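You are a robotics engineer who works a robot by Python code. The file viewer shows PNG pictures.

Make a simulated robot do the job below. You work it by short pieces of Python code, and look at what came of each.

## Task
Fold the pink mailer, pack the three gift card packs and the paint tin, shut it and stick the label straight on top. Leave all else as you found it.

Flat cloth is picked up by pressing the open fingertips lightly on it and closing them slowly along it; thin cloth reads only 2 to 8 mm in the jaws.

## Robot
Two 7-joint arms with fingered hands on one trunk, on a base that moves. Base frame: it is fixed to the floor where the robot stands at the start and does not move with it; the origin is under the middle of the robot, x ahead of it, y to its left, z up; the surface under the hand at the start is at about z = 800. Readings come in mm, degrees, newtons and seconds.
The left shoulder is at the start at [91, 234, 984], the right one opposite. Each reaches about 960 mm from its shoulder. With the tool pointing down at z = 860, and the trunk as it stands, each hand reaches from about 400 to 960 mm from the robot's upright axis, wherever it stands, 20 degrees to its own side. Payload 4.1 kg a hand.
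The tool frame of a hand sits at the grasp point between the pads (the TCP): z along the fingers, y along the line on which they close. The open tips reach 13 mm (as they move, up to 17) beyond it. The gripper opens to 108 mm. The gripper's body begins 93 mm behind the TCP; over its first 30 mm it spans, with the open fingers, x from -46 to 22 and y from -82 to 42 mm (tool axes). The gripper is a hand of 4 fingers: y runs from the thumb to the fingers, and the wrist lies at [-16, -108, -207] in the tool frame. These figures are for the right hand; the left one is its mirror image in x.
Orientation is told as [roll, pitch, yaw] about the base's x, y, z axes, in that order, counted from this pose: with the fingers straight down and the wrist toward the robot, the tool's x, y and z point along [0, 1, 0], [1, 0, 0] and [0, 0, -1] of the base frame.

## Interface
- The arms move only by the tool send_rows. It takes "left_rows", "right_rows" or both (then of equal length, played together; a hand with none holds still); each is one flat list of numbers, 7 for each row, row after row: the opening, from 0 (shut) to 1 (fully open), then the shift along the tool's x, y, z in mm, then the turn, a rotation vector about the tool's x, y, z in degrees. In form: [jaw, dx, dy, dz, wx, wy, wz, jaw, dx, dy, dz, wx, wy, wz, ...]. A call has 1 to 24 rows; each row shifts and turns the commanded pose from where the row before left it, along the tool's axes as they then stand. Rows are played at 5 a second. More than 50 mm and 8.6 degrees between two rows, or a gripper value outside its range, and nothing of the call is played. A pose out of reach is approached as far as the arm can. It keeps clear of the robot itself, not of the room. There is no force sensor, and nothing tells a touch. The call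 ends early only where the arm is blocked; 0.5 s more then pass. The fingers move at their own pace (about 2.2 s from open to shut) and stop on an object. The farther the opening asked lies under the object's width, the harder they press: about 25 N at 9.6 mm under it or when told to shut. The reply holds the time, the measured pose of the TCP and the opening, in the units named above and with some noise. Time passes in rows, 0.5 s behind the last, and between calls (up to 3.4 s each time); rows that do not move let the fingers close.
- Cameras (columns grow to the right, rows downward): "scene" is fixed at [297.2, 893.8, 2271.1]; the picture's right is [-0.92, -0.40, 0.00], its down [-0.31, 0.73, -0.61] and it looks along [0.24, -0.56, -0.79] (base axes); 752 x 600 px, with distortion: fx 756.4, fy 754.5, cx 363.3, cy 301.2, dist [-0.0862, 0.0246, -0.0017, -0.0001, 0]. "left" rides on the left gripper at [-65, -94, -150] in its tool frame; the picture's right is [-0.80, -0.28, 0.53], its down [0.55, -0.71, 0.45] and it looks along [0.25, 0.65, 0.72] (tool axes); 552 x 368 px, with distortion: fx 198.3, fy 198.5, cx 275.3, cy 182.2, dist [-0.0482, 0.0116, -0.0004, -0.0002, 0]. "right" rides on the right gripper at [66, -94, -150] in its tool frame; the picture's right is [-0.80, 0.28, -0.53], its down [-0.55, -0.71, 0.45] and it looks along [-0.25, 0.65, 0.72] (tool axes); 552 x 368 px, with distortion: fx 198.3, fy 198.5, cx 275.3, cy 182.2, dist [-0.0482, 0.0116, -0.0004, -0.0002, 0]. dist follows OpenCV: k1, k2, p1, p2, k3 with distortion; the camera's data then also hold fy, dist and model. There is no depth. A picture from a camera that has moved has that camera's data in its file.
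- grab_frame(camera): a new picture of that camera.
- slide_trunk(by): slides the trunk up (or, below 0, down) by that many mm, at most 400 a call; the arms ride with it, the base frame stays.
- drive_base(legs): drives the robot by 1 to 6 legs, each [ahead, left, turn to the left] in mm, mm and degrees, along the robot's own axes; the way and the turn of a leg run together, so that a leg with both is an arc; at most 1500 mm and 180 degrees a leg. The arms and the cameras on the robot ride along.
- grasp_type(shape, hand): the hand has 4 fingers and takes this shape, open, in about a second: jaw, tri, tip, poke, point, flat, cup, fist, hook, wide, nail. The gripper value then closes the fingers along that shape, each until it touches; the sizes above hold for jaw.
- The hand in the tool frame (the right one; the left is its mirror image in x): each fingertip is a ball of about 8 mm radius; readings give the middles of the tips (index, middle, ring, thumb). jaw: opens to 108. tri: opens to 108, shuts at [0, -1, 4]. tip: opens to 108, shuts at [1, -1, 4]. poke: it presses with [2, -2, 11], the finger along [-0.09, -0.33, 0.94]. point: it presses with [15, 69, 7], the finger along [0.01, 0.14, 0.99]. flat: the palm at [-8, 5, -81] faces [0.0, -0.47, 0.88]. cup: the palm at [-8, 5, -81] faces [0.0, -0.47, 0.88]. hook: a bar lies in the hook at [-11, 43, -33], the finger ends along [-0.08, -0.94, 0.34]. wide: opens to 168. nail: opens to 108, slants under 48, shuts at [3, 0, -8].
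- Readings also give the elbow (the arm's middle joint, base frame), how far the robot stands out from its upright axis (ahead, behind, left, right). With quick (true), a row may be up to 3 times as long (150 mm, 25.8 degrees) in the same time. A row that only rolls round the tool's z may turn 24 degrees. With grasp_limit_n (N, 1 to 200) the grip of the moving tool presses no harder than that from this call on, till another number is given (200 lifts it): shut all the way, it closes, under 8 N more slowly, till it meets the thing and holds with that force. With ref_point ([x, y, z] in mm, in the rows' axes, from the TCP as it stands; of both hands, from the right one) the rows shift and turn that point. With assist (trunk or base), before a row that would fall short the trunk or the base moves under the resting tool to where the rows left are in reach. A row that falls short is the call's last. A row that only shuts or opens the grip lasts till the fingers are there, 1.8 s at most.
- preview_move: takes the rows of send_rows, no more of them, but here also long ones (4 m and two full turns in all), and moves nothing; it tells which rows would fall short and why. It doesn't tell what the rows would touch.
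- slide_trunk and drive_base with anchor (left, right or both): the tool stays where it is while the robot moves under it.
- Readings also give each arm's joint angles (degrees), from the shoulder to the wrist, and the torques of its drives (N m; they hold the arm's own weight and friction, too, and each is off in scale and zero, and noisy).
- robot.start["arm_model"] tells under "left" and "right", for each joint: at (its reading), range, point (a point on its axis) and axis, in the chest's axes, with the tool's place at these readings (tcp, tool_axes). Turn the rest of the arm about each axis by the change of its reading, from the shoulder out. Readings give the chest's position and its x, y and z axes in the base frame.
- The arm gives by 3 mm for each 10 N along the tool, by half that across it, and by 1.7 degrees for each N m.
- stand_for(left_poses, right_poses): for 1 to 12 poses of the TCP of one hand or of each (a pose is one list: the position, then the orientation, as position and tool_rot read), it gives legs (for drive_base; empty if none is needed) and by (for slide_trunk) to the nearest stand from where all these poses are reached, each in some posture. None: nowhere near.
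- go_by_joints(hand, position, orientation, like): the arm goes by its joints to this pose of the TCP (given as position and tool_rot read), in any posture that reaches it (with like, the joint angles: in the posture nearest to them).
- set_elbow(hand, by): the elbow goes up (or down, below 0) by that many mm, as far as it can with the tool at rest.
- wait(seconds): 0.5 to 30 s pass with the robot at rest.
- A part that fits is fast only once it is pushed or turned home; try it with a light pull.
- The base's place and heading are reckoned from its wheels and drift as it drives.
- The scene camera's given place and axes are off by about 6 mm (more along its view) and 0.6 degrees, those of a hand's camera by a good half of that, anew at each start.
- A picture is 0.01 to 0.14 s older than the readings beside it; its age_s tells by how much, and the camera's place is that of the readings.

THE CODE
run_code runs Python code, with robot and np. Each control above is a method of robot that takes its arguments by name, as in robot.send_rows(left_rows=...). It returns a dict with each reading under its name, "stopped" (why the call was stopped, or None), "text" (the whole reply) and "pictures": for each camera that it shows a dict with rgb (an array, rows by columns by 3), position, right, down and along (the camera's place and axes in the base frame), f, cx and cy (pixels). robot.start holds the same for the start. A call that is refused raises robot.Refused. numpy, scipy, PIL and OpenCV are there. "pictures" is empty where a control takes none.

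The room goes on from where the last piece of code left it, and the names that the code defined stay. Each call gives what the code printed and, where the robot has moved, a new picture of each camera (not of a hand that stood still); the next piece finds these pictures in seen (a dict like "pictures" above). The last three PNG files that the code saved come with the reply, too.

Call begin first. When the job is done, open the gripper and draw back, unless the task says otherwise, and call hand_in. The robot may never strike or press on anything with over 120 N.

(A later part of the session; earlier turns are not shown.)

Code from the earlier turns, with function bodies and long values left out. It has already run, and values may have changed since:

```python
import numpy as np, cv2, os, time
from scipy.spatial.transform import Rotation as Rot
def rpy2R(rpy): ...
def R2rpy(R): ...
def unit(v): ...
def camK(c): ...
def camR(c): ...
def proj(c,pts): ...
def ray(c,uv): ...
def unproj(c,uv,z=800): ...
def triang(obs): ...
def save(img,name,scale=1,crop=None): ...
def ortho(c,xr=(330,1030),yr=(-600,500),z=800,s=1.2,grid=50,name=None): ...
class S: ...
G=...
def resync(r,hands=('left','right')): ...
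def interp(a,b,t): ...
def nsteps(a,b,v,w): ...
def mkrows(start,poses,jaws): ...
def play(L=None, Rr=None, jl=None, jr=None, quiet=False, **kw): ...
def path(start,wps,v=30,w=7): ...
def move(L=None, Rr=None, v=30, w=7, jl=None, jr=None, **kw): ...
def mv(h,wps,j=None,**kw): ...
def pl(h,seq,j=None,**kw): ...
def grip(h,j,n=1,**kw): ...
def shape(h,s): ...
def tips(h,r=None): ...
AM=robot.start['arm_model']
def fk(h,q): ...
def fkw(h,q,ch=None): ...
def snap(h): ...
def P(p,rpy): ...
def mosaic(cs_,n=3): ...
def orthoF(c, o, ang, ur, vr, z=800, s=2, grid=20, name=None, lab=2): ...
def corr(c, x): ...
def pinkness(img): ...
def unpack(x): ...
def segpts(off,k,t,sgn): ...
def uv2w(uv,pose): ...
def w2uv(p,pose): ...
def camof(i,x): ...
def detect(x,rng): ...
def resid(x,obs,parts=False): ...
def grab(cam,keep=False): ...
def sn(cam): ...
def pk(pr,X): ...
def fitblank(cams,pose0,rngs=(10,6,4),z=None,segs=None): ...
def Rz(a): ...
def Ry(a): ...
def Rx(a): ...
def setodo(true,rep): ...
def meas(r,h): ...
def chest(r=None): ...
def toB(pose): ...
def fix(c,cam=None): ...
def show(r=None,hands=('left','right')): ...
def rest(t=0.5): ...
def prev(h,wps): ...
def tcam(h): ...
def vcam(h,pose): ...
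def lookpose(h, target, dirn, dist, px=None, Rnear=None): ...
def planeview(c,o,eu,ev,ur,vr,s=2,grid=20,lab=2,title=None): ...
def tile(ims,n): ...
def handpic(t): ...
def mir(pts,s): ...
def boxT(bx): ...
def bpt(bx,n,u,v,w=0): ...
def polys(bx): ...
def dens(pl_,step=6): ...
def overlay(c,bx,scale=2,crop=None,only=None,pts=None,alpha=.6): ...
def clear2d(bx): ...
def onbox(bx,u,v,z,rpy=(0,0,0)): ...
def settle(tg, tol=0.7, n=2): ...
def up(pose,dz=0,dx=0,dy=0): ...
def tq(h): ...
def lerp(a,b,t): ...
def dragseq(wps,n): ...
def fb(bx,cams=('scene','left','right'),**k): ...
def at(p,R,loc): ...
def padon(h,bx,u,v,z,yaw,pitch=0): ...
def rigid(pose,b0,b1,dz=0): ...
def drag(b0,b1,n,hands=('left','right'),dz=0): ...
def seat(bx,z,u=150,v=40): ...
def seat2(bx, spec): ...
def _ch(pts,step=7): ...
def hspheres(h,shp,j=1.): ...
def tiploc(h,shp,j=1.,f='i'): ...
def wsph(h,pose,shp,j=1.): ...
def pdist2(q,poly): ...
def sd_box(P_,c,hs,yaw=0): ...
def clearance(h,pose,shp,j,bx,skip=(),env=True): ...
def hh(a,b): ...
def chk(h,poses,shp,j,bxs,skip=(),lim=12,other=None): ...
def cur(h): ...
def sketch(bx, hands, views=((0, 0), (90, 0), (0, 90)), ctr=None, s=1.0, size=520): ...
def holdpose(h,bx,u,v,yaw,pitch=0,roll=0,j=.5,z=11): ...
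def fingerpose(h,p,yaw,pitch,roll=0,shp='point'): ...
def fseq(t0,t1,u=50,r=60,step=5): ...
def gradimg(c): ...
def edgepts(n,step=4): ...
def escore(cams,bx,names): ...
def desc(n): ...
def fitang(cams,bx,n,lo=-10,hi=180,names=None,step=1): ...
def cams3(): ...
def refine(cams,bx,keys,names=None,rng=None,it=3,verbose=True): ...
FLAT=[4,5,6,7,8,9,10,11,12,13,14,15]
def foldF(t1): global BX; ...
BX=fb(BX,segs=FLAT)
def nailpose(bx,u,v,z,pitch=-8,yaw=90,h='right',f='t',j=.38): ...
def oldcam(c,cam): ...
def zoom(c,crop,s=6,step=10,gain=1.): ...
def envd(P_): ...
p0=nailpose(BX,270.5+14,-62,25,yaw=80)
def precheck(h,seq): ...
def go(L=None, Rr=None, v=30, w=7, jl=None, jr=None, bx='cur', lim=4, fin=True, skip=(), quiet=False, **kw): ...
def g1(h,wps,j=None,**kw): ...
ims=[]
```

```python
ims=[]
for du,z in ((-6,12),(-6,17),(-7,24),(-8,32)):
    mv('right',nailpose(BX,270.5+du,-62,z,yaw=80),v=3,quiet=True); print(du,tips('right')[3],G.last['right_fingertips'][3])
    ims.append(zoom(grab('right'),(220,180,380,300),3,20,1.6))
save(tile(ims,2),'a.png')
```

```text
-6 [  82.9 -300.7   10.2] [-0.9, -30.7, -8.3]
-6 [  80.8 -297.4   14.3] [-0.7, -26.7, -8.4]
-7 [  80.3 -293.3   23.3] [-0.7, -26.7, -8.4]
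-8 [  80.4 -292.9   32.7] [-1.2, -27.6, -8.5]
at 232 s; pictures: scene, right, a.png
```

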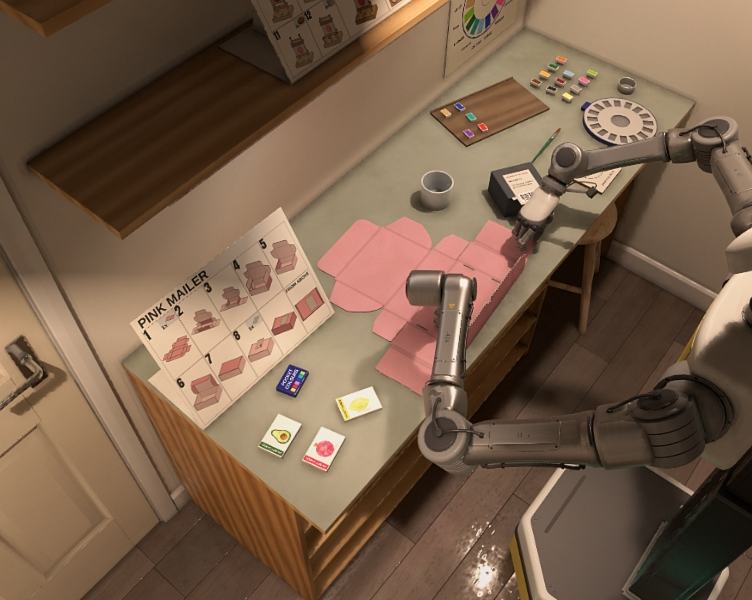

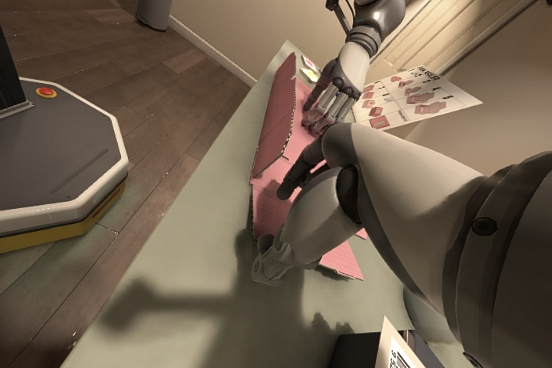

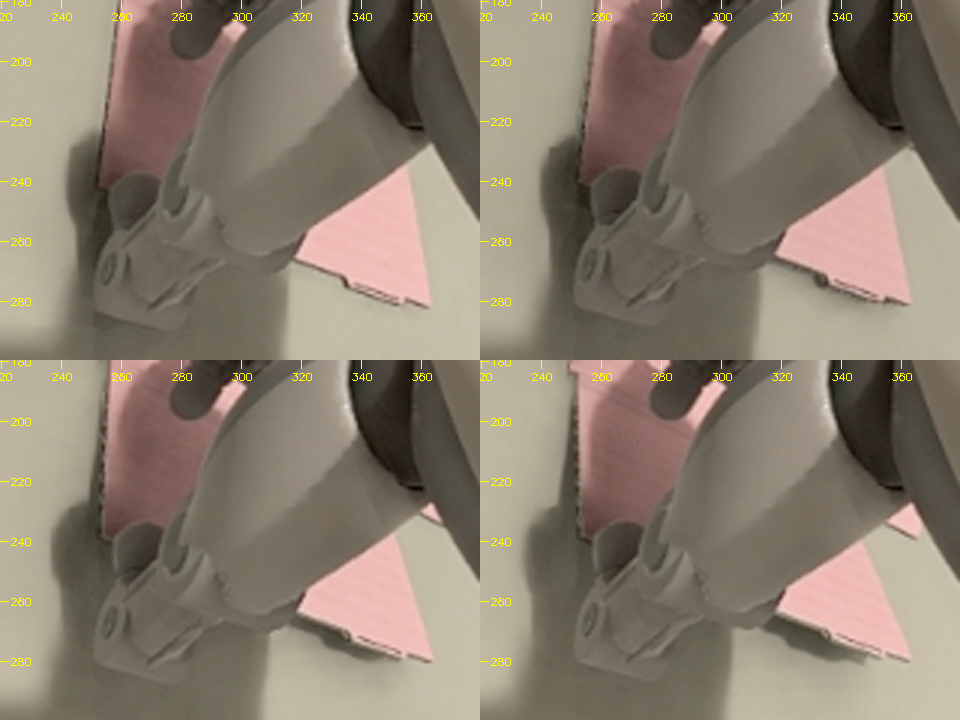

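```python
mv('right',[nailpose(BX,270.5-6,-62,14,yaw=80),nailpose(BX,270.5+12,-62,13,yaw=80)],v=6,quiet=True)
mv('right',up(G.cmd['right'],110,-10),quiet=True)
lib6=r'''
QL={h:np.array(AM[h]['range']) for h in AM}
_ax={h:np.array([unit(a) for a in AM[h]['axis']]) for h in AM}; _pt={h:np.array(AM[h]['point']) for h in AM}; _at={h:np.array(AM[h]['at']) for h in AM}
def _rod(a,t):
    K_=np.array([[0,-a[2],a[1]],[a[2],0,-a[0]],[-a[1],a[0],0]]); return np.eye(3)+np.sin(t)*K_+(1-np.cos(t))*K_@K_
def fk(h,q):
    R=np.eye(3);t=np.zeros(3);pts=np.zeros((7,3));axs=np.zeros((7,3)); d=np.radians(np.asarray(q)-_at[h])
    for i in range(7):
        pts[i]=R@_pt[h][i]+t; axs[i]=R@_ax[h][i]; Ri=_rod(_ax[h][i],d[i]); t=R@(_pt[h][i]-Ri@_pt[h][i])+t; R=R@Ri
    return R@np.array(AM[h]['tcp'])+t,R@np.array(AM[h]['tool_axes']).T,pts,axs
def ik(h,pose,q0=None,ch=None,it=60):
    c,C=ch or chest(); p=C.T@(pose[0]-c); R=C.T@pose[1]
    q=np.array(q0 if q0 is not None else G.last[h+'_joint angles'],float); lo,hi=QL[h].T; mid=(lo+hi)/2; hw=(hi-lo)/2
    for k in range(it):
        pp,RR,pts,axs=fk(h,q); e=np.r_[p-pp,200*Rot.from_matrix(R@RR.T).as_rotvec()]
        J=np.vstack([np.cross(axs,pp-pts).T,200*axs.T])*np.pi/180
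        x_=(q-mid)/hw; Wm=np.diag(1/(1+8*x_**8))
        Ji=Wm@J.T@np.linalg.inv(J@Wm@J.T+.02*np.eye(6))
        dq=Ji@e
        if k<it-8: dq=dq+(np.eye(7)-Ji@J)@(-6*x_**5)
        m=np.abs(dq).max()
        if m>15: dq*=15/m
        q=np.clip(q+dq,lo,hi)
        if m<.05 and np.linalg.norm(e)<.5: break
    pp,RR,pts,axs=fk(h,q); err=np.linalg.norm(np.r_[p-pp,200*Rot.from_matrix(R@RR.T).as_rotvec()])
    return q,err,float(np.minimum(q-lo,hi-q).min()),c+pts@C.T
def ikpath(h,seq,q0=None,ch=None):
    q=q0; out=[]
    for i,s in enumerate(seq):
        q,e,m,pts=ik(h,s,q,ch,60 if i==0 else 20); out.append((q,e,m,pts))
    return out
def iksum(h,seq,ch=None,q0=None):
    o=ikpath(h,seq,q0,ch); return 'ikerr %.0f margin %.0f'%(max(a[1] for a in o),min(a[2] for a in o)),o[0][0].round().astype(int).tolist(),o[-1][0].round().astype(int).tolist()
def chshift(dx=0,dy=0,dz=0):
    c,C=chest(); return c+[dx,dy,dz],C
'''
open('lib6.py','w').write(lib6); exec(lib6)
BX=fb(BX,segs=FLAT); C=cams3(); BX['F']=fitang(C,BX,'F',50,120,names=desc('F')); print(clear2d(BX))
print(ik('right',G.cmd['right'])[:3],G.last['right_joint angles'])
```

```text
blank [119.6 -18.    5.2   1.6] 206 0.21
F [(97.0, 499), (94.0, 498), (74.0, 460)]  {'lemon': 38, 'sheet': 14, 'mug': 57, 'printer': 44}
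(array([ 62.1,  75.2, -78.6,  86.4, -38.8,  55.4,  94.5]), np.float64(0.0036193722637301857), 57.59364538442635) [62.0, 75.7, -78.8, 87.6, -39.2, 54.5, 94.8]
at 236 s; pictures: scene, right
```

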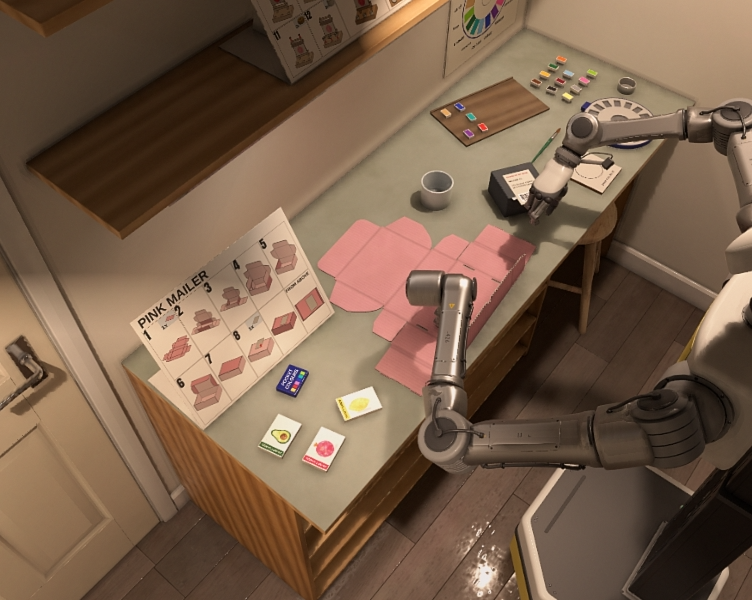

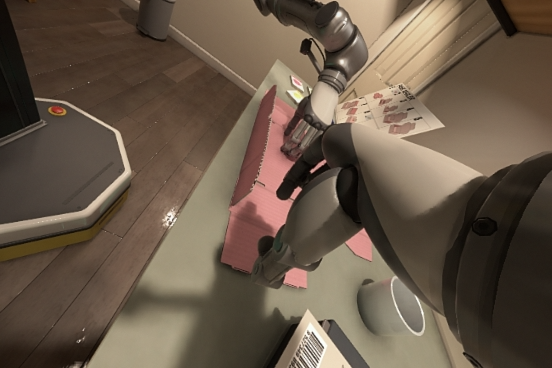

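```python
def chain(bx,B):
    k=min(1,B/33.); return dict(bx,B=B,L=27*k,T=8.5*k)
def hookT(bx,u,pre=0,dz=0,pitch=8,j=.38,yaw=0):
    # index nail at the tuck flap's far edge: nail edge about 10 below and 1 ahead of the tip centre
    e=bpt(bx,'T',u,368.5-pre,-1.5); R=Rz(bx['h']+yaw)@rpy2R([0,pitch,0])
    return at(e+Rz(bx['h'])@np.array([3,0,9.5+dz]),R,tiploc('right','nail',j,'i'))
Bs=[0,3,8,15,24,33,45,60,75,90,98]
bxs=[chain(BX,b) for b in Bs]; seq=[hookT(b,0) for b in bxs]
print(np.array([s[0] for s in seq]))
print(chk('right',seq,'nail',.38,bxs,lim=20))
for dx,dz in ((130,0),(160,0),(130,-80),(160,-80),(160,80)):
    print(dx,dz,iksum('right',seq,chshift(dx,0,dz),q0=[50,50,-50,100,30,-80,70]))
sw=bxs+[dict(BX,B=b,L=5) for b in (100,112,124)]
best=[]
for u in (-170,-185,-200,-215):
  for v in (-45,-30,-15):
    for yaw in (-90,-75,-60):
        H=holdpose('left',BX,u,v,yaw,j=.45)
        c=chk('left',[H]*3,'jaw',.45,[sw[10],sw[9],sw[-1]],skip=('table','Ol','Rl','Il','base'),lim=100)
        best.append((list(c.values())[0][0],u,v,yaw,list(c.items())[:2]))
for b in sorted(best,key=lambda t:-t[0])[:8]: print(b)
```

```text
[[460.5  11.7   5.2]
 [459.5  11.6  30.7]
 [452.6  11.   72.8]
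 [432.3   9.2 128.6]
 [389.8   5.3 191.5]
 [332.    0.  239.8]
 [280.2  -4.7 268.6]
 [209.  -11.2 288.3]
 [135.  -18.  288.9]
 [ 63.5 -24.5 270.2]
 [ 28.  -27.7 252.8]]
{'T': (-0.3, 'iT', 0), 'table': (1.8, 'iT', 0), 'L': (13.6, 'tT', 0)}
130 0 ('ikerr 54 margin 0', [80, 2, -86, 23, 75, -50, 40], [105, 50, -82, 144, 76, -85, 120])
160 0 ('ikerr 84 margin 0', [70, 11, -66, 48, 47, -62, 51], [103, 49, -76, 144, 79, -90, 124])
130 -80 ('ikerr 18 margin 0', [79, 9, -65, 40, 55, -64, 44], [118, 55, -78, 144, 92, -81, 113])
160 -80 ('ikerr 46 margin 0', [75, 16, -65, 57, 51, -70, 53], [118, 55, -74, 144, 95, -83, 117])
160 80 ('ikerr 94 margin 0', [70, 2, -76, 29, 55, -49, 47], [92, 43, -87, 144, 60, -94, 128])
(12.5, -215, -45, -60, [('Dl', (12.5, 'm', 2)), ('EFl', (26.6, 'i', 0))])
(10.8, -215, -45, -75, [('Dl', (10.8, 'r', 2)), ('EFl', (15.9, 'i', 0))])
(9.8, -215, -30, -60, [('Dl', (9.8, 'i', 2)), ('EBl', (19.0, 'r', 2))])
(5.4, -215, -30, -75, [('Dl', (5.4, 'm', 2)), ('EBl', (23.2, 'r', 2))])
(5.2, -215, -15, -75, [('Dl', (5.2, 'i', 2)), ('EBl', (9.3, 'r', 2))])
(5.0, -215, -45, -90, [('EFl', (5.0, 'i', 0)), ('Dl', (5.4, 'r', 2))])
(4.8, -200, -45, -60, [('Dl', (4.8, 'm', 2)), ('EFl', (25.1, 'i', 0))])
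(3.9, -215, -30, -90, [('Dl', (3.9, 'r', 2)), ('EFl', (20.0, 'i', 0))])
at 236 s; pictures: none, as the robot has not moved
```

```python
HL=holdpose('left',BX,-225,-35,-60,j=.4)
print(chk('left',[HL]*len(sw),'jaw',.4,sw,lim=40))
for u,yawe in ((-40,0),(-40,25)):
  seq=[hookT(b,u,yaw=yawe*min(1,b['B']/80)) for b in bxs]
  for dx,dz in ((130,-80),(130,-140),(150,-140),(110,-140)):
    o=ikpath('right',seq,[50,50,-50,100,30,-80,70],chshift(dx,0,dz))
    print(u,yawe,dx,dz,[int(a[2]) if a[1]<1 else -int(a[1]) for a in o],iksum('left',[HL],chshift(dx,0,dz)))
print(G.last['stands out'])
```

```text
{'Il': (1.4, 'mT', 0), 'Rl': (1.6, 'iT', 0), 'Ol': (2.1, 'iT', 0), 'table': (4.0, 'mT', 0), 'Dl': (18.7, 'm', 13), 'EBl': (27.5, 'r', 13), 'EFl': (37.6, 'i', 0)}
-40 0 130 -80 [25, 28, 33, 39, 34, 31, 32, 33, 20, 7, 1] ('ikerr 12 margin 0', [16, 56, -22, 144, 61, -78, 11], [16, 56, -22, 144, 61, -78, 11])
-40 0 130 -140 [29, 30, 33, 36, 31, 30, 31, 31, 25, 13, 6] ('ikerr 29 margin 0', [23, 57, -15, 144, 71, -84, 16], [23, 57, -15, 144, 71, -84, 16])
-40 0 150 -140 [34, 35, 38, 34, 31, 30, 31, 32, 22, 10, 4] ('ikerr 52 margin 0', [19, 56, -12, 144, 70, -86, 16], [19, 56, -12, 144, 70, -86, 16])
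-40 0 110 -140 [-9, -7, -1, 37, 40, 36, 35, 34, 28, 15, 9] ('ikerr 5 margin 0', [26, 61, -20, 144, 71, -79, 16], [26, 61, -20, 144, 71, -79, 16])
-40 25 130 -80 [25, 28, 33, 39, 36, 34, 35, 32, 19, 6, 0] ('ikerr 12 margin 0', [16, 56, -22, 144, 61, -78, 11], [16, 56, -22, 144, 61, -78, 11])
-40 25 130 -140 [29, 31, 34, 37, 33, 32, 33, 34, 25, 12, 5] ('ikerr 29 margin 0', [23, 57, -15, 144, 71, -84, 16], [23, 57, -15, 144, 71, -84, 16])
-40 25 150 -140 [34, 35, 38, 36, 33, 32, 33, 34, 22, 9, 2] ('ikerr 52 margin 0', [19, 56, -12, 144, 70, -86, 16], [19, 56, -12, 144, 70, -86, 16])
-40 25 110 -140 [-9, -7, 19, 37, 42, 38, 37, 37, 28, 14, 8] ('ikerr 5 margin 0', [26, 61, -20, 144, 71, -79, 16], [26, 61, -20, 144, 71, -79, 16])
[686.0, 289.0, 463.0, 637.0]
at 236 s; pictures: none, as the robot has not moved
```

```python
def chstand(dx=0,dy=0,dz=0,dh=0):
    c,C=chest(); return c+[dx,dy,dz],Rz(dh)@C
seq=[hookT(b,-40) for b in bxs]
for dx,dy,dz,dh in ((70,0,-80,15),(80,0,-80,15),(70,-30,-80,18),(90,-40,-40,15),(70,0,-120,15)):
    ch=chstand(dx,dy,dz,dh); o=ikpath('right',seq,[50,50,-50,100,30,-80,70],ch)
    print(dx,dy,dz,dh,[int(a[2]) if a[1]<1 else -int(a[1]) for a in o],iksum('left',[HL,up(HL,60)],ch))
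```

```text
70 0 -80 15 [35, 38, 41, 35, 29, 28, 29, 30, 17, 5, -9] ('ikerr 0 margin 17', [49, 49, -51, 125, 66, -66, 8], [55, 51, -49, 127, 73, -68, 11])
80 0 -80 15 [42, 45, 40, 35, 30, 28, 29, 29, 16, 3, -19] ('ikerr 0 margin 15', [48, 49, -51, 127, 66, -66, 9], [54, 52, -49, 129, 73, -69, 12])
70 -30 -80 18 [36, 40, 40, 34, 28, 27, 29, 29, 18, 5, -1] ('ikerr 0 margin 20', [50, 48, -51, 122, 70, -65, 2], [57, 51, -49, 124, 77, -68, 5])
90 -40 -40 15 [33, 38, 43, 36, 30, 28, 29, 28, 15, 3, -15] ('ikerr 0 margin 15', [41, 52, -49, 126, 66, -64, 1], [47, 55, -46, 129, 72, -66, 5])
70 0 -120 15 [39, 41, 40, 34, 29, 28, 29, 29, 21, 8, 2] ('ikerr 0 margin 16', [53, 50, -50, 127, 71, -67, 10], [60, 53, -48, 128, 78, -69, 13])
at 236 s; pictures: none, as the robot has not moved
```

```python
mv('left',up(G.cmd['left'],30),quiet=True)
go(L=[up(G.cmd['left'],110),P([120,120,250],[0,-10,-50])],Rr=[P([110,-300,250],[0,-10,40])],fin=False)
def drive(legs=None,by=None):
    if legs: G.last=robot.drive_base(legs=legs); print(G.last['stopped'],G.last['robot x, y, heading'])
    if by: G.last=robot.slide_trunk(by=by); print(G.last['stopped'])
    resync(rest()); print('chest',chest()[0],np.degrees(np.arctan2(chest()[1][1,0],chest()[1][0,0])))
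drive([[62,-20,0],[0,0,17]],-100)
def rereg(bx,segs=None,cams=('left','right')):
    a,n1,e1=fitblank([grab('scene')],[bx['x'],bx['y'],bx['h'],1.6],segs=segs)
    b,n2,e2=fitblank([grab(c) for c in cams],a,segs=segs); print('scene',a,n1,e1,'hands',b,n2,e2)
    # make hand-frame agree with scene
    dR=Rz(b[2]-a[2]); t=np.r_[b[:2],0]-dR@np.r_[a[:2],0]
    o,Rw=G.W; G.W=(o+Rw@t,Rw@dR); resync(G.last)
    return dict(bx,x=a[0],y=a[1],h=a[2])
BX=rereg(BX,FLAT); show()
```

```text
L p [122.2 116.5 250.2] rpy [ -0.1  -9.9 -50.1] w 53.6 jaw err [ 2.2 -3.5  0.2] [ 0.   0.1 -0.2] q [ 53  51 -32 121  69 -73  19]
R p [ 110.7 -299.7  250.7] rpy [  0.  -10.   40.2] w 41.3 nail err [0.7 0.3 0.7] [ 0.  -0.   0.2] q [ 83  90 -87 101 -60  33 156]
None [-28.2, -49.3, 1.7]
None
chest [-445.2  -21.1  274. ] 17.678240118972468
scene [119.4 -18.5   5.4   1.6] 148 0.17 hands [119.1 -15.9   5.3   1.6] 90 0.51
L p [116.4 280.7 149.7] rpy [ -0.1  -9.9 -32.6] w 53.6 jaw err [0. 0. 0.] [0. 0. 0.] q [ 53  50 -32 121  69 -73  19]
R p [ 230.6 -120.   152. ] rpy [ -0.1 -10.   57.7] w 41.4 nail err [0. 0. 0.] [0. 0. 0.] q [ 83  90 -87 101 -60  33 156]
at 244 s; pictures: scene, right, left
```

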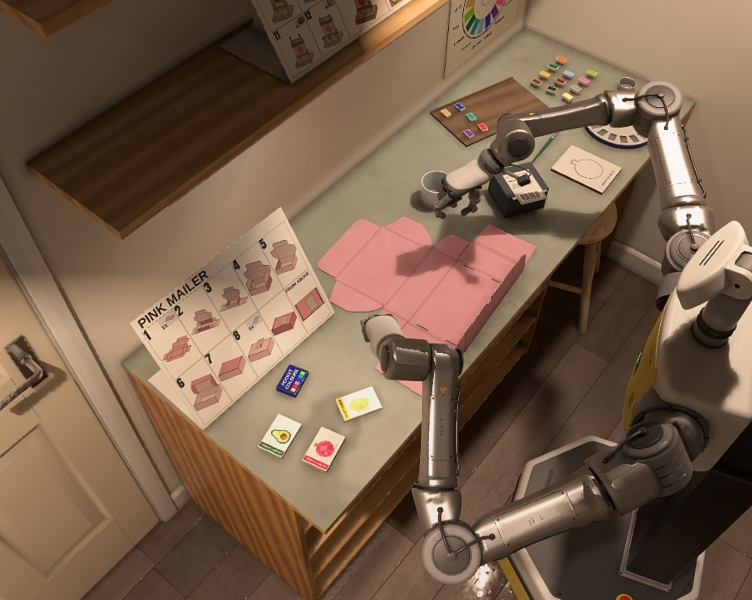

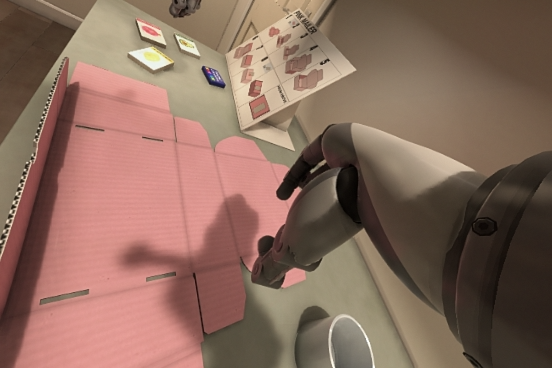

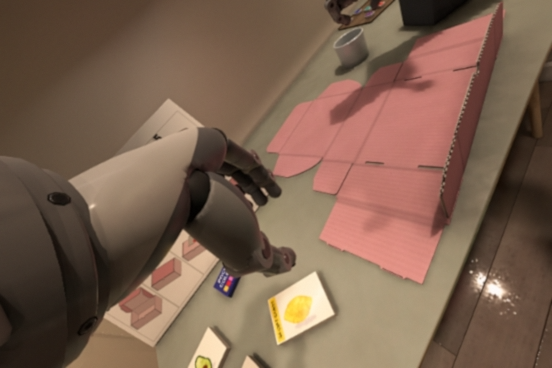

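```python
for cam in ('left','right'): print(cam,fitblank([grab(cam)],[BX['x'],BX['y'],BX['h'],1.6],segs=FLAT))
HL=holdpose('left',BX,-225,-35,-60,j=.4)
h0=hookT(BX,-40,pre=-12,dz=16)
go(L=[up(HL,60),up(HL,12)],Rr=[up(h0,90,-60),up(h0,30),h0],jl=.4)
mv('left',up(HL,-7),v=8)
print(tips('left')[:,2],tips('right')[0])
c=grab('right'); print(fitblank([c],[BX['x'],BX['y'],BX['h'],1.6],segs=FLAT))
save(overlay(c,BX,3,(100,40,420,300)),'a.png')
```

```text
left (array([120.1, -19.1,   5.5,   1.6]), 60, 0.12)
right (array([118.5, -17.8,   5.3,   1.6]), 37, 0.2)
Traceback (most recent call last):
  File "code46", line 5, in <module>
    go(L=[up(HL,60),up(HL,12)],Rr=[up(h0,90,-60),up(h0,30),h0],jl=.4)
    ~~^^^^^^^^^^^^^^^^^^^^^^^^^^^^^^^^^^^^^^^^^^^^^^^^^^^^^^^^^^^^^^^
  File "code38", line 12, in go
    precheck(h,s); o='left' if h=='right' else 'right'
    ~~~~~~~~^^^^^
  File "code38", line 5, in precheck
    if not t.startswith('every row is in reach'): raise RuntimeError(h+' preview: '+t)
                                                  ^^^^^^^^^^^^^^^^^^^^^^^^^^^^^^^^^^^^
RuntimeError: right preview: right hand would fall short: row 6, 7, 8, 9 (row 6: joint 5, 7 at its end (1 is at the shoulder); short by 10.0 mm and 3.0 degrees; another posture of the arm reaches the last pose; with assist the robot looks for a place from which the rows are in reach)
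at 244 s; pictures: scene
```

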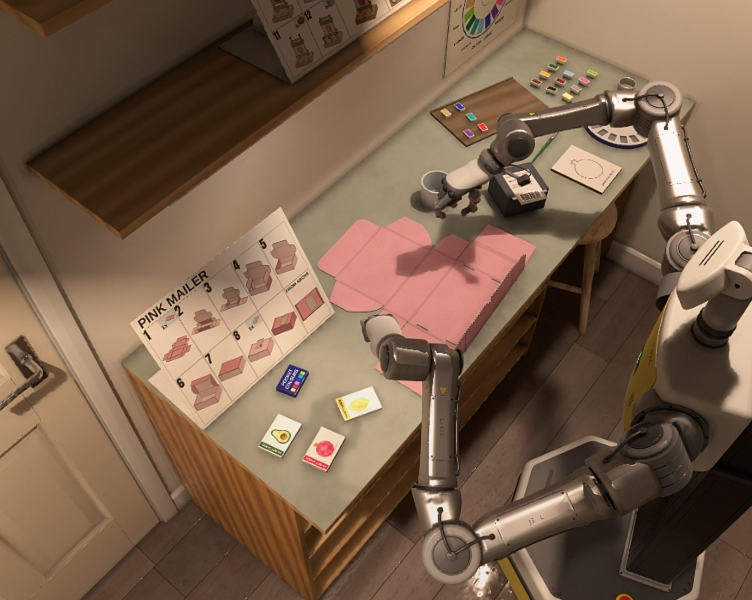

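```python
def byjoints(h,pose,like=None):
    p,o=toB(pose); kw={} if like is None else {'like':[float(a) for a in like]}
    r=robot.go_by_joints(hand=h,position=p,orientation=o,**kw); G.last=r; resync(rest(),[h]); show(G.last,[h])
    if r['stopped']: print('STOP',r['stopped'])
mv('right',up(G.cmd['right'],70),quiet=True)
tp=P([250,-110,220],[0,-5,20]); q,e,m,_=ik('right',tp,[50,50,-50,100,30,-80,70]); print(q,e,m)
byjoints('right',tp,q)
```

```text
[ 69.3  78.5 -51.6 123.8  65.  -75.8  62.1] 6.319656687681718e-05 20.199549109747267
R p [ 249.3 -110.1  219.6] rpy [ 0.2 -5.1 19.8] w 41.4 nail err [0. 0. 0.] [0. 0. 0.] q [ 70  79 -50 124  66 -76  62]
at 249 s; pictures: scene, right
```

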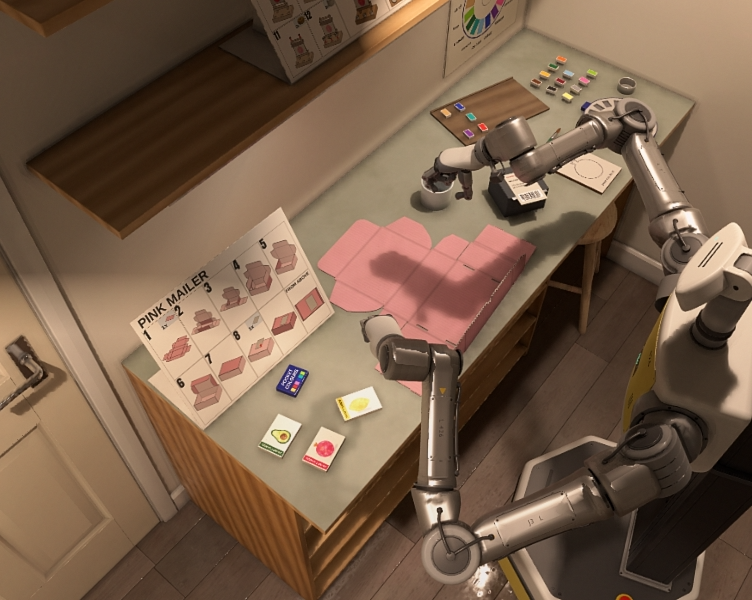

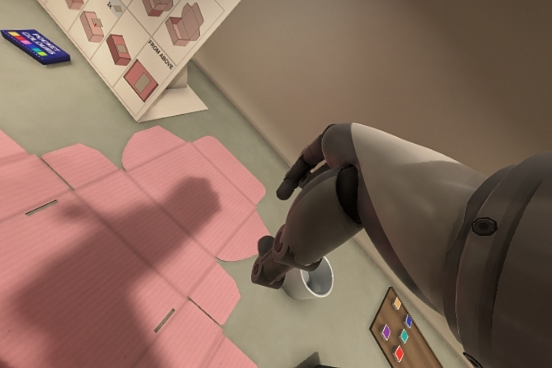

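```python
go(L=[up(HL,60),up(HL,12)],Rr=[up(h0,90,-60),up(h0,30),h0],jl=.4)
mv('left',up(HL,-7),v=8)
print(tips('left')[:,2],tips('right')[0],G.last['right_fingertips'])
c=grab('right'); print(fitblank([c],[BX['x'],BX['y'],BX['h'],1.6],segs=FLAT))
save(overlay(c,BX,3,(100,40,420,300)),'a.png')
print(prev('right',[hookT(b,-40) for b in bxs]))
```

```text
L p [ 63.4 201.3  26.6] rpy [ -0.4  -0.1 -54.6] w 42.4 jaw err [0. 0. 0.] [0. 0. 0.] q [ 50  44 -44 123  71 -74   4]
R p [469.4  52.7  20.7] rpy [-0.2  7.9  5.2] w 41.4 nail err [0. 0. 0.] [0. 0. 0.] q [ 81  22 -67  30  63 -64  41]
L p [ 62.6 203.1  15.8] rpy [  0.4   0.1 -54.6] w 44.1 jaw err [-0.9  0.9  8. ] [ 0.3 -0.3  0. ] q [ 49  44 -45 123  69 -73   3]
[11.5 11.6 15.8 12.6] [497.3  55.2  24.2] [[0.3, 28.6, -7.9], [-11.2, -3.6, -50.9], [-26.7, -7.7, -60.4], [-1.0, -29.3, -9.1]]
(array([117.2, -19. ,   5.4,   1.6]), 60, 0.34)
every row is in reach
at 255 s; pictures: scene, right, left, a.png
```

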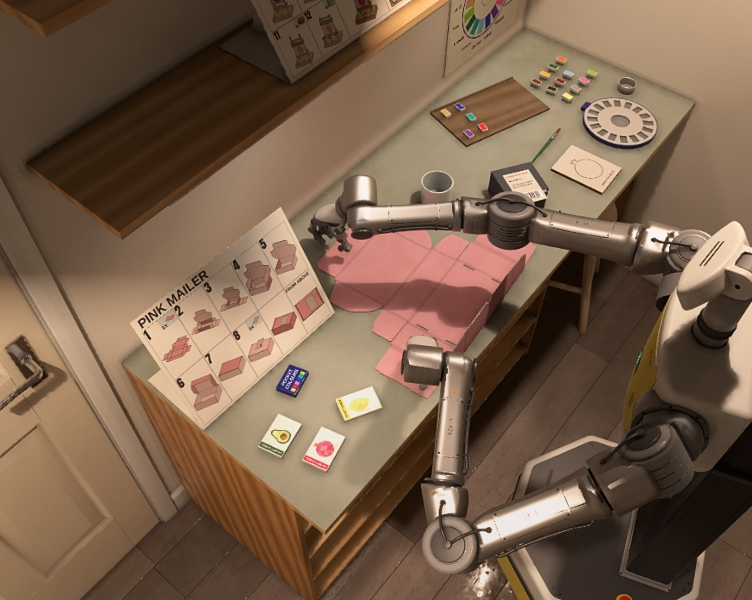

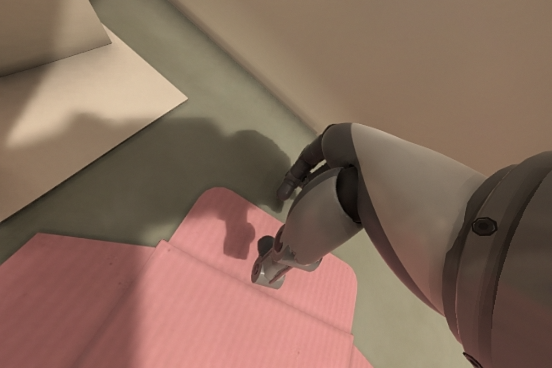

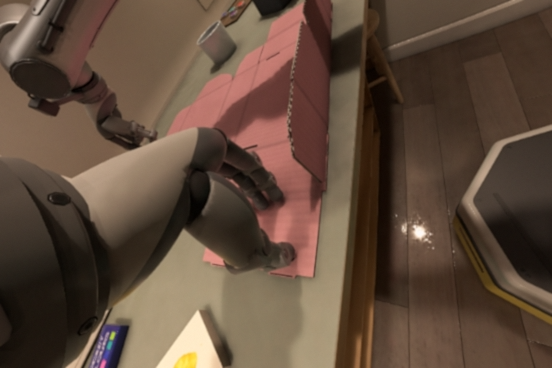

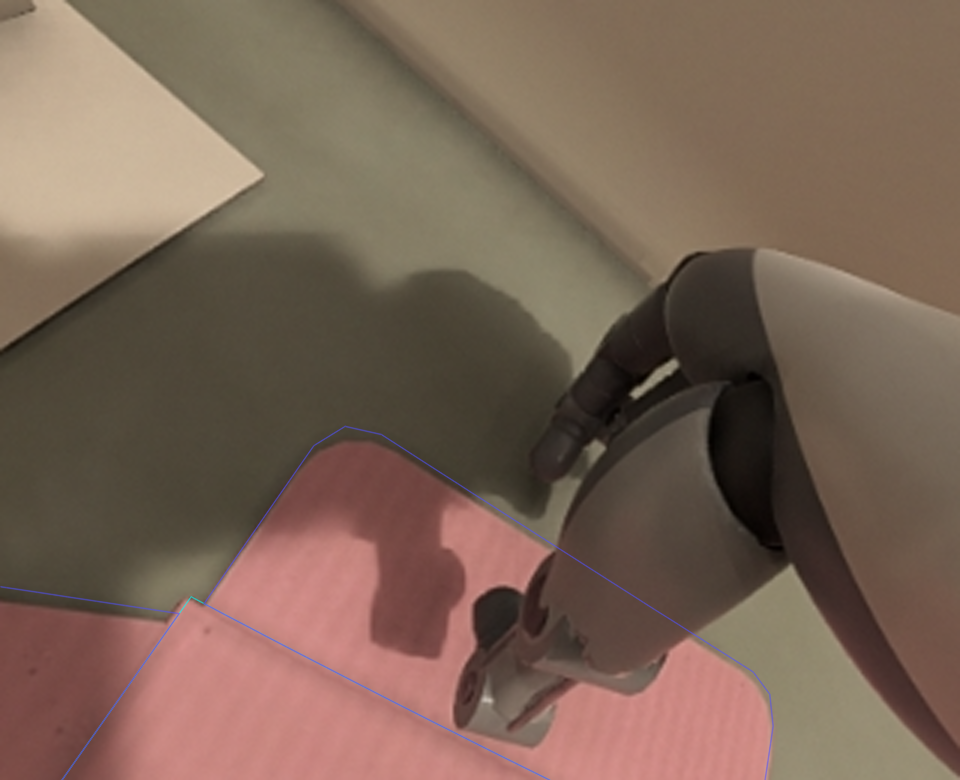

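```python
BXr=dict(BX,x=117.2,y=-19.0)
mv('right',hookT(BXr,-40,pre=-10,dz=-2),v=6,quiet=True); print(tips('right')[0],G.last['right_fingertips'][0])
mv('right',hookT(BXr,-40,pre=4,dz=-2),v=3,quiet=True); print(tips('right')[0],G.last['right_fingertips'][0])
pl('right',[hookT(chain(BXr,b),-40,pre=3) for b in (0.3,0.8,1.5,2.5,4,6,8)],quiet=True); print(tips('right')[0],G.last['right_fingertips'][0])
C=cams3()
save(overlay(C[0],chain(BXr,8),4,(290,170,540,400)),'a.png')
```

```text
[493.4  55.7   7.3] [0.3, 28.6, -7.9]
[482.7  55.9  10.5] [0.8, 31.8, -7.0]
[469.4  54.3  74.7] [1.2, 28.0, -8.2]
at 260 s; pictures: scene, right, a.png
```

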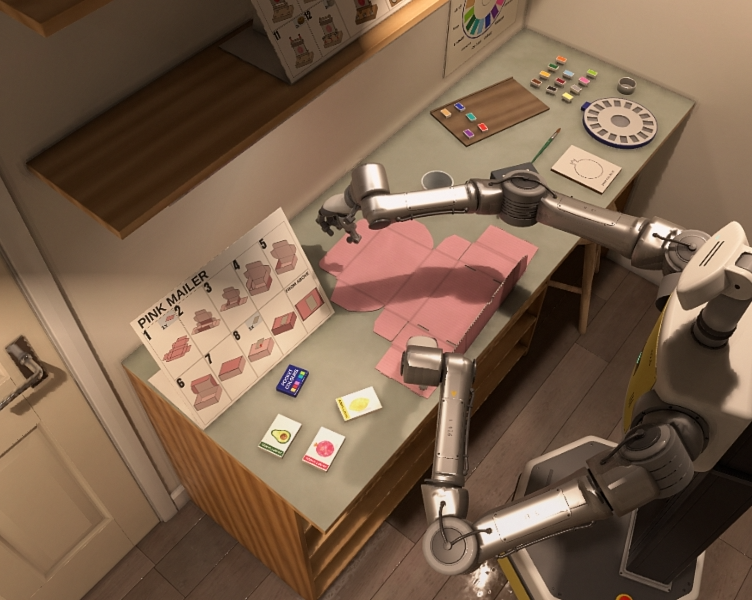

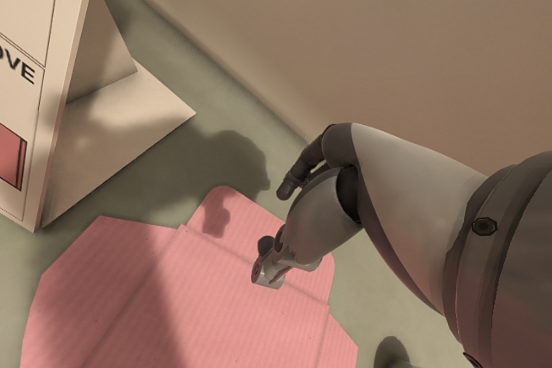

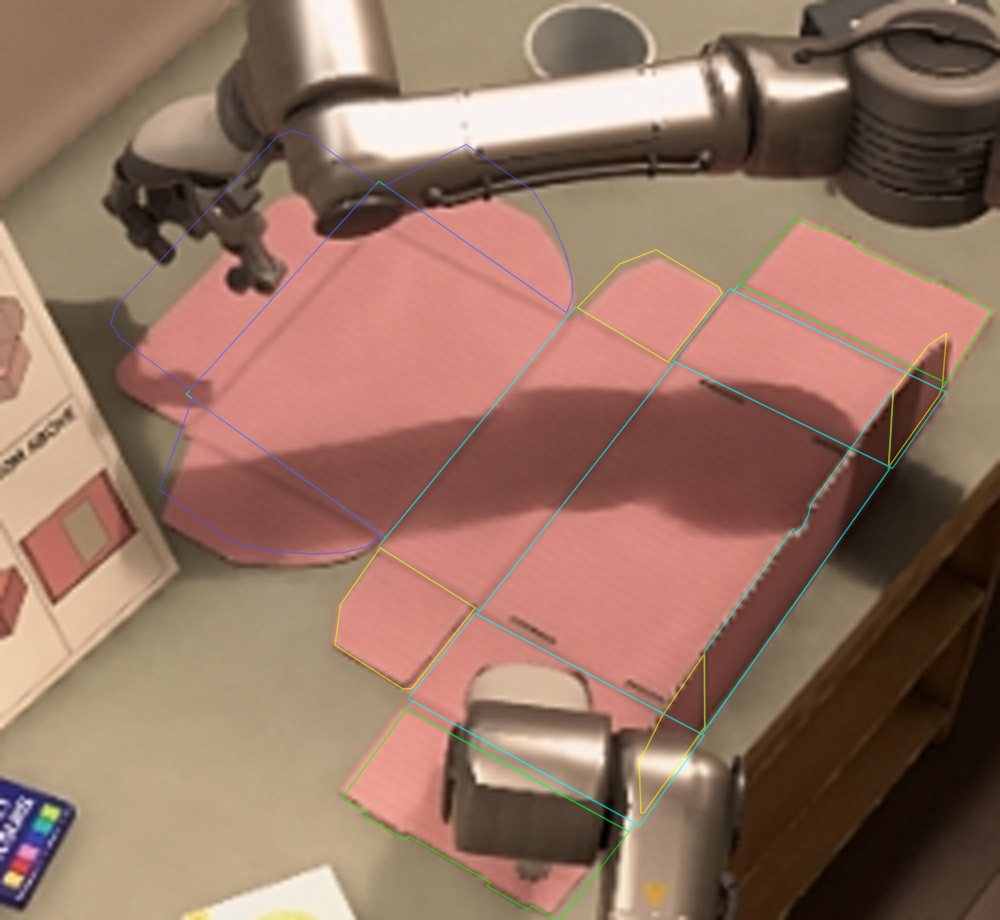

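```python
h0=hookT(BXr,-40,pre=-12,dz=10,pitch=12)
mv('right',[up(h0,20),h0],quiet=True); settle({'right':h0})
print(fitblank([grab('right')],[BX['x'],BX['y'],BX['h'],1.6],segs=FLAT))
for dz in (3,0,-2,-4,-6):
    mv('right',hookT(BXr,-40,pre=-12,dz=dz,pitch=12),quiet=True); print(dz,'%.1f'%(meas(G.last,'right')[0][2]-G.cmd['right'][0][2]),tips('right')[0],G.last['right_fingertips'][0],tq('right')[[0,3,5]])
```

```text
NOTE ['right hand out of reach, approached as far as the arm can: row 2 (row 2: the arm is stretched; short by 11.0 mm and 1.0 degrees)']
R p [460.4  52.2  43.4] rpy [ 0.1 11.4  5.1] w 41.5 nail err [-5.5 -0.6 26.2] [ 0.2 -0.6 -0.3] q [ 85  19 -67  21  69 -66  34]
Traceback (most recent call last):
  File "code50", line 3, in <module>
    mv('right',[up(h0,20),h0],quiet=True); settle({'right':h0})
    ~~^^^^^^^^^^^^^^^^^^^^^^^^^^^^^^^^^^^
RuntimeError: fell short
at 261 s; pictures: scene, right, left
```

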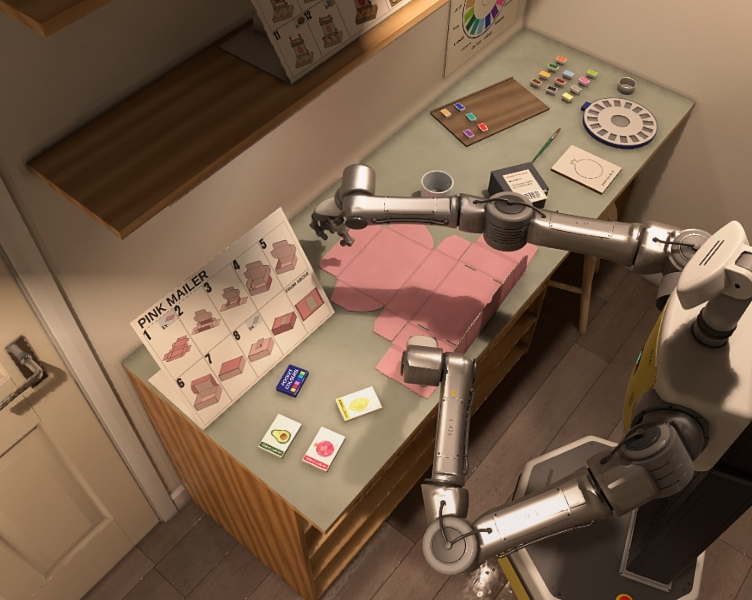

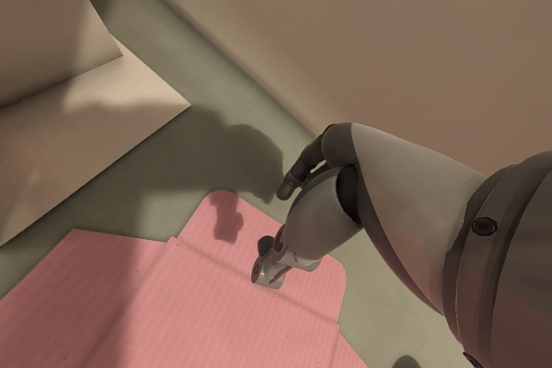

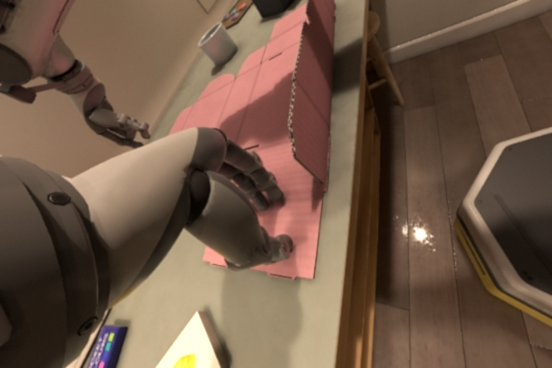

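```python
show(); print(chest()[0])
resync(G.last,['left'])
move(L=up(G.cmd['left'],25),Rr=up(G.cmd['right'],30,-40),quiet=True)
drive([[28,-15,0]])
BX=rereg(BX,FLAT)
HL=holdpose('left',BX,-225,-35,-60,j=.4)
h0=hookT(BX,-30,pre=-12,dz=14,pitch=12)
go(L=up(HL,12),Rr=[up(h0,25),h0]); mv('left',up(HL,-7),v=8)
po=fitblank([grab('right')],[BX['x'],BX['y'],BX['h'],1.6],segs=[14,15])[0]; print(po)
BXr=dict(BX,x=po[0],y=po[1],h=po[2])
for dz in (3,0,-2,-4,-6):
    mv('right',hookT(BXr,-30,pre=-12,dz=dz,pitch=12),quiet=True); print(dz,'%.1f'%(meas(G.last,'right')[0][2]-G.cmd['right'][0][2]),tips('right')[0],G.last['right_fingertips'][0],tq('right')[[0,3,5]])
```

```text
L p [ 63.3 201.6  14.6] rpy [  0.2  -0.3 -54.8] w 40.6 jaw err [-0.1 -0.6  6.8] [-0.1 -0.3 -0.2] q [ 48  44 -44 123  69 -72   3]
R p [460.4  52.2  43.4] rpy [ 0.1 11.4  5.1] w 41.5 nail err [0. 0. 0.] [0. 0. 0.] q [ 85  19 -67  21  69 -66  34]
[-445.8  -21.8  273.2]
None [2.2, -60.5, 1.7]
chest [-413.1  -25.7  276.3] 17.71176866928835
scene [116.6 -18.7   4.7   1.6] 157 0.18 hands [115.5 -19.4   4.8   1.6] 93 0.53
L p [ 62.3 201.6  26.5] rpy [  0.   -0.1 -55.8] w 42.8 jaw err [0. 0. 0.] [0. 0. 0.] q [ 47  47 -43 129  70 -74   5]
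R p [467.8  39.9  22.5] rpy [ 0.  11.9  4.9] w 41.5 nail err [0. 0. 0.] [0. 0. 0.] q [ 75  27 -56  47  55 -74  46]
L p [ 63.8 201.2  15.5] rpy [  0.3   0.1 -55.3] w 43.3 jaw err [ 0.4 -1.5  7.7] [ 0.3 -0.2  0. ] q [ 46  47 -44 129  69 -73   5]
[115.8 -17.3   4.5   1.6]
3 1.6 [494.7  42.8  14. ] [1.2, 28.0, -8.2] [26.7  2.2  0.7]
0 0.6 [495.6  43.3  10. ] [1.2, 28.0, -8.2] [26.9  2.4  0.8]
-2 1.6 [493.2  42.1   9. ] [0.3, 26.5, -7.9] [26.8  2.   0.8]
-4 3.3 [493.6  42.1   8.8] [0.3, 26.5, -7.9] [23.5  1.4  0.6]
-6 2.4 [495.2  43.7   7. ] [2.3, 26.7, -8.9] [22.2  2.2  0.7]
at 272 s; pictures: scene, right
```

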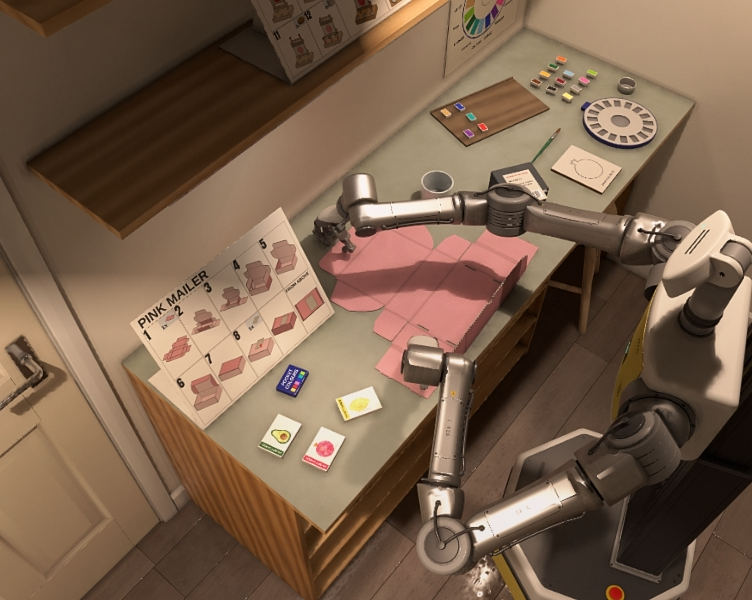

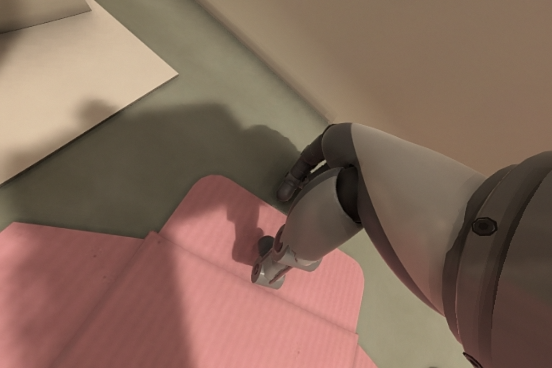

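```python
ims=[]
def hk(b,pre,dz=0): return hookT(chain(BXr,b),-30,pre=pre,dz=dz,pitch=12)
def rep(t):
    print(t,tips('right')[0],G.last['right_fingertips'][0]); ims.append(zoom(grab('right'),(190,130,350,270),3,20,1.4))
for pre in (-3,2,7):
    mv('right',hk(0,pre,-4),v=3,quiet=True); rep(pre)
pl('right',[hk(0,7.5,-2),hk(0,8,0),hk(.3,8.5),hk(.7,9)],quiet=True); rep('a')
pl('right',[hk(1.2,9.3),hk(1.8,9.6),hk(2.5,10)],quiet=True); rep('b')
pl('right',[hk(3.5,10),hk(5,10)],quiet=True); rep('c')
save(tile(ims,3),'a.png')
```

```text
-3 [488.4  41.3   8.5] [0.2, 29.4, -6.6]
2 [482.6  42.8   7.8] [0.2, 29.4, -6.6]
7 [482.2  41.6   8.1] [-0.1, 31.6, -6.8]
a [478.1  37.2  13. ] [0.2, 29.4, -6.4]
b [472.9  41.9  29.1] [0.9, 28.2, -7.9]
c [470.7  41.2  48.4] [0.9, 28.2, -7.9]
at 278 s; pictures: scene, right, a.png
```

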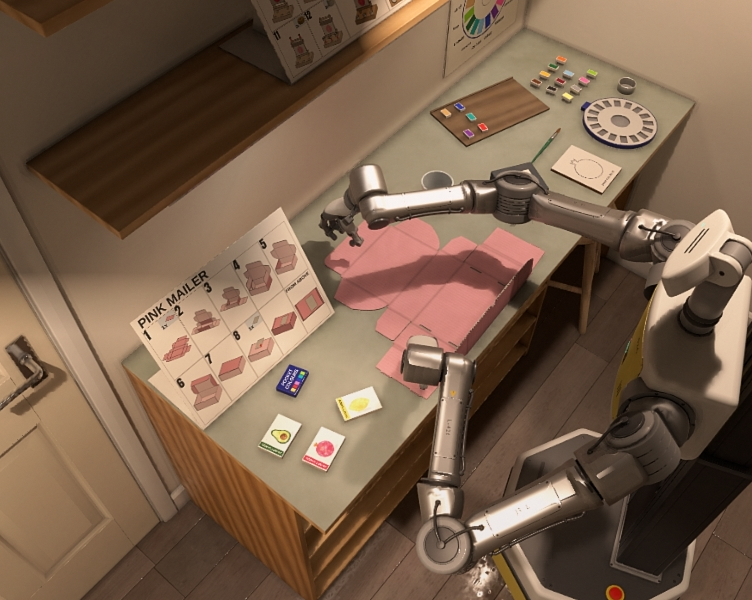

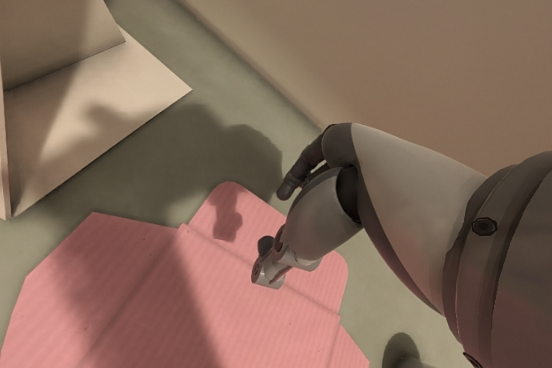

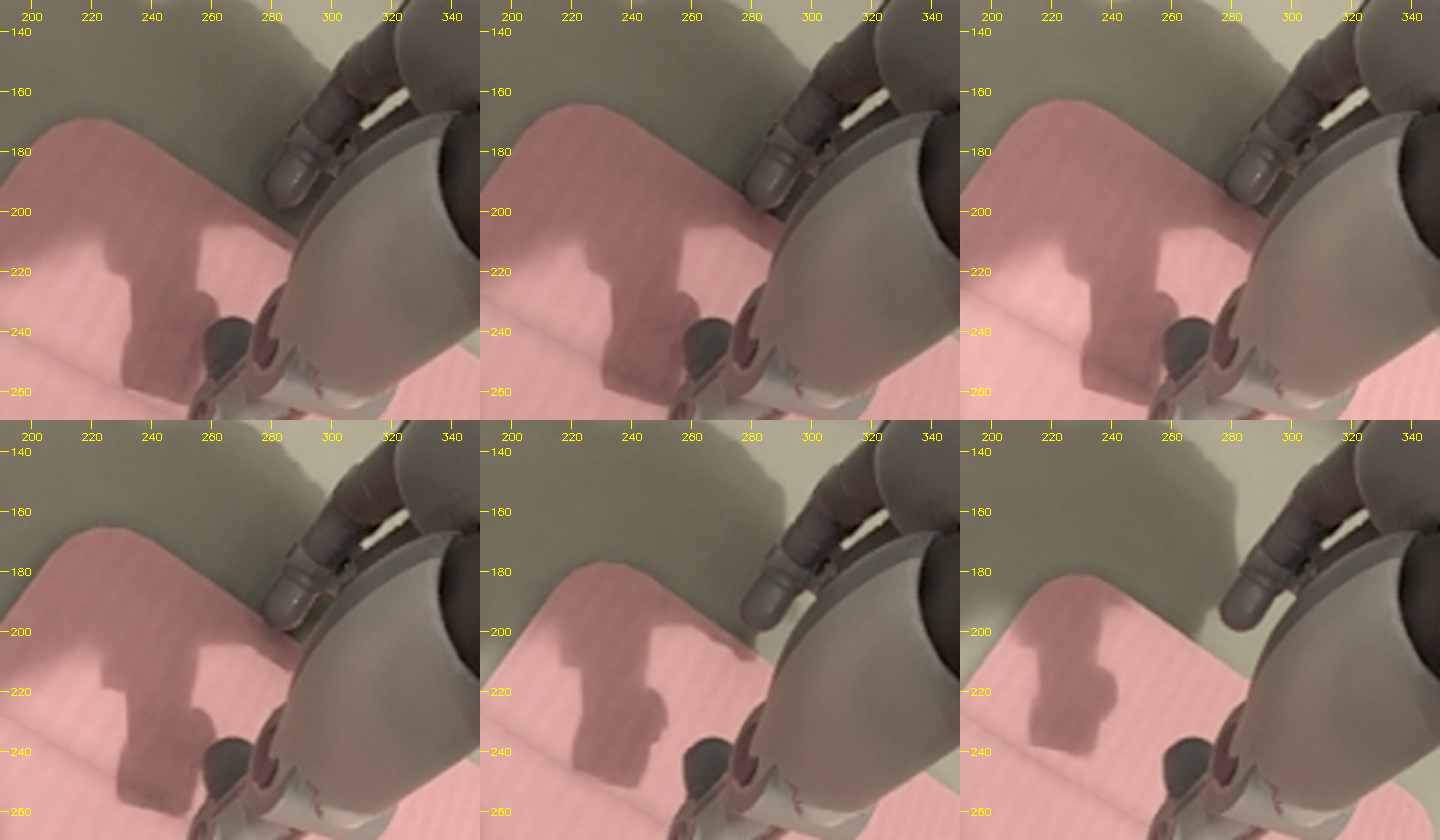

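```python
mv('left',up(G.cmd['left'],30),quiet=True)
go(L=up(G.cmd['left'],90,40),Rr=P([330,-60,130],[0,0,10]),fin=False)
drive([[-85,25,0]])
BX=fb(dict(BX,x=107,h=2),cams=('scene',),segs=FLAT,rngs=(14,10,6,4))
BX=rereg(BX,FLAT); C=cams3(); BX['F']=fitang(C,BX,'F',50,120,names=desc('F')); print(clear2d(BX))
```

```text
L p [104.  202.  128.3] rpy [  0.1   0.1 -55.2] w 43.0 jaw err [ 0.6 -0.7  0.5] [ 0.1 -0.   0.1] q [ 60  46 -38 122  82 -79   6]
R p [331.5 -59.9 129.6] rpy [0.1 0.2 9.8] w 40.9 nail err [ 1.5  0.1 -0.4] [ 0.1  0.2 -0.2] q [ 60  57 -45 111  50 -90  65]
None [-77.9, -43.2, 1.6]
chest [-498.2  -27.6  273.6] 17.621595714571786
blank [107.4 -19.6   2.4   1.6] 178 0.18
scene [107.4 -19.5   2.4   1.6] 179 0.2 hands [108.4 -19.1   2.6   1.6] 71 0.76
F [(93.0, 380), (66.0, 353), (73.0, 311)]  {'lemon': 41, 'sheet': 29, 'mug': 44, 'printer': 44}
at 284 s; pictures: scene, right, left
```

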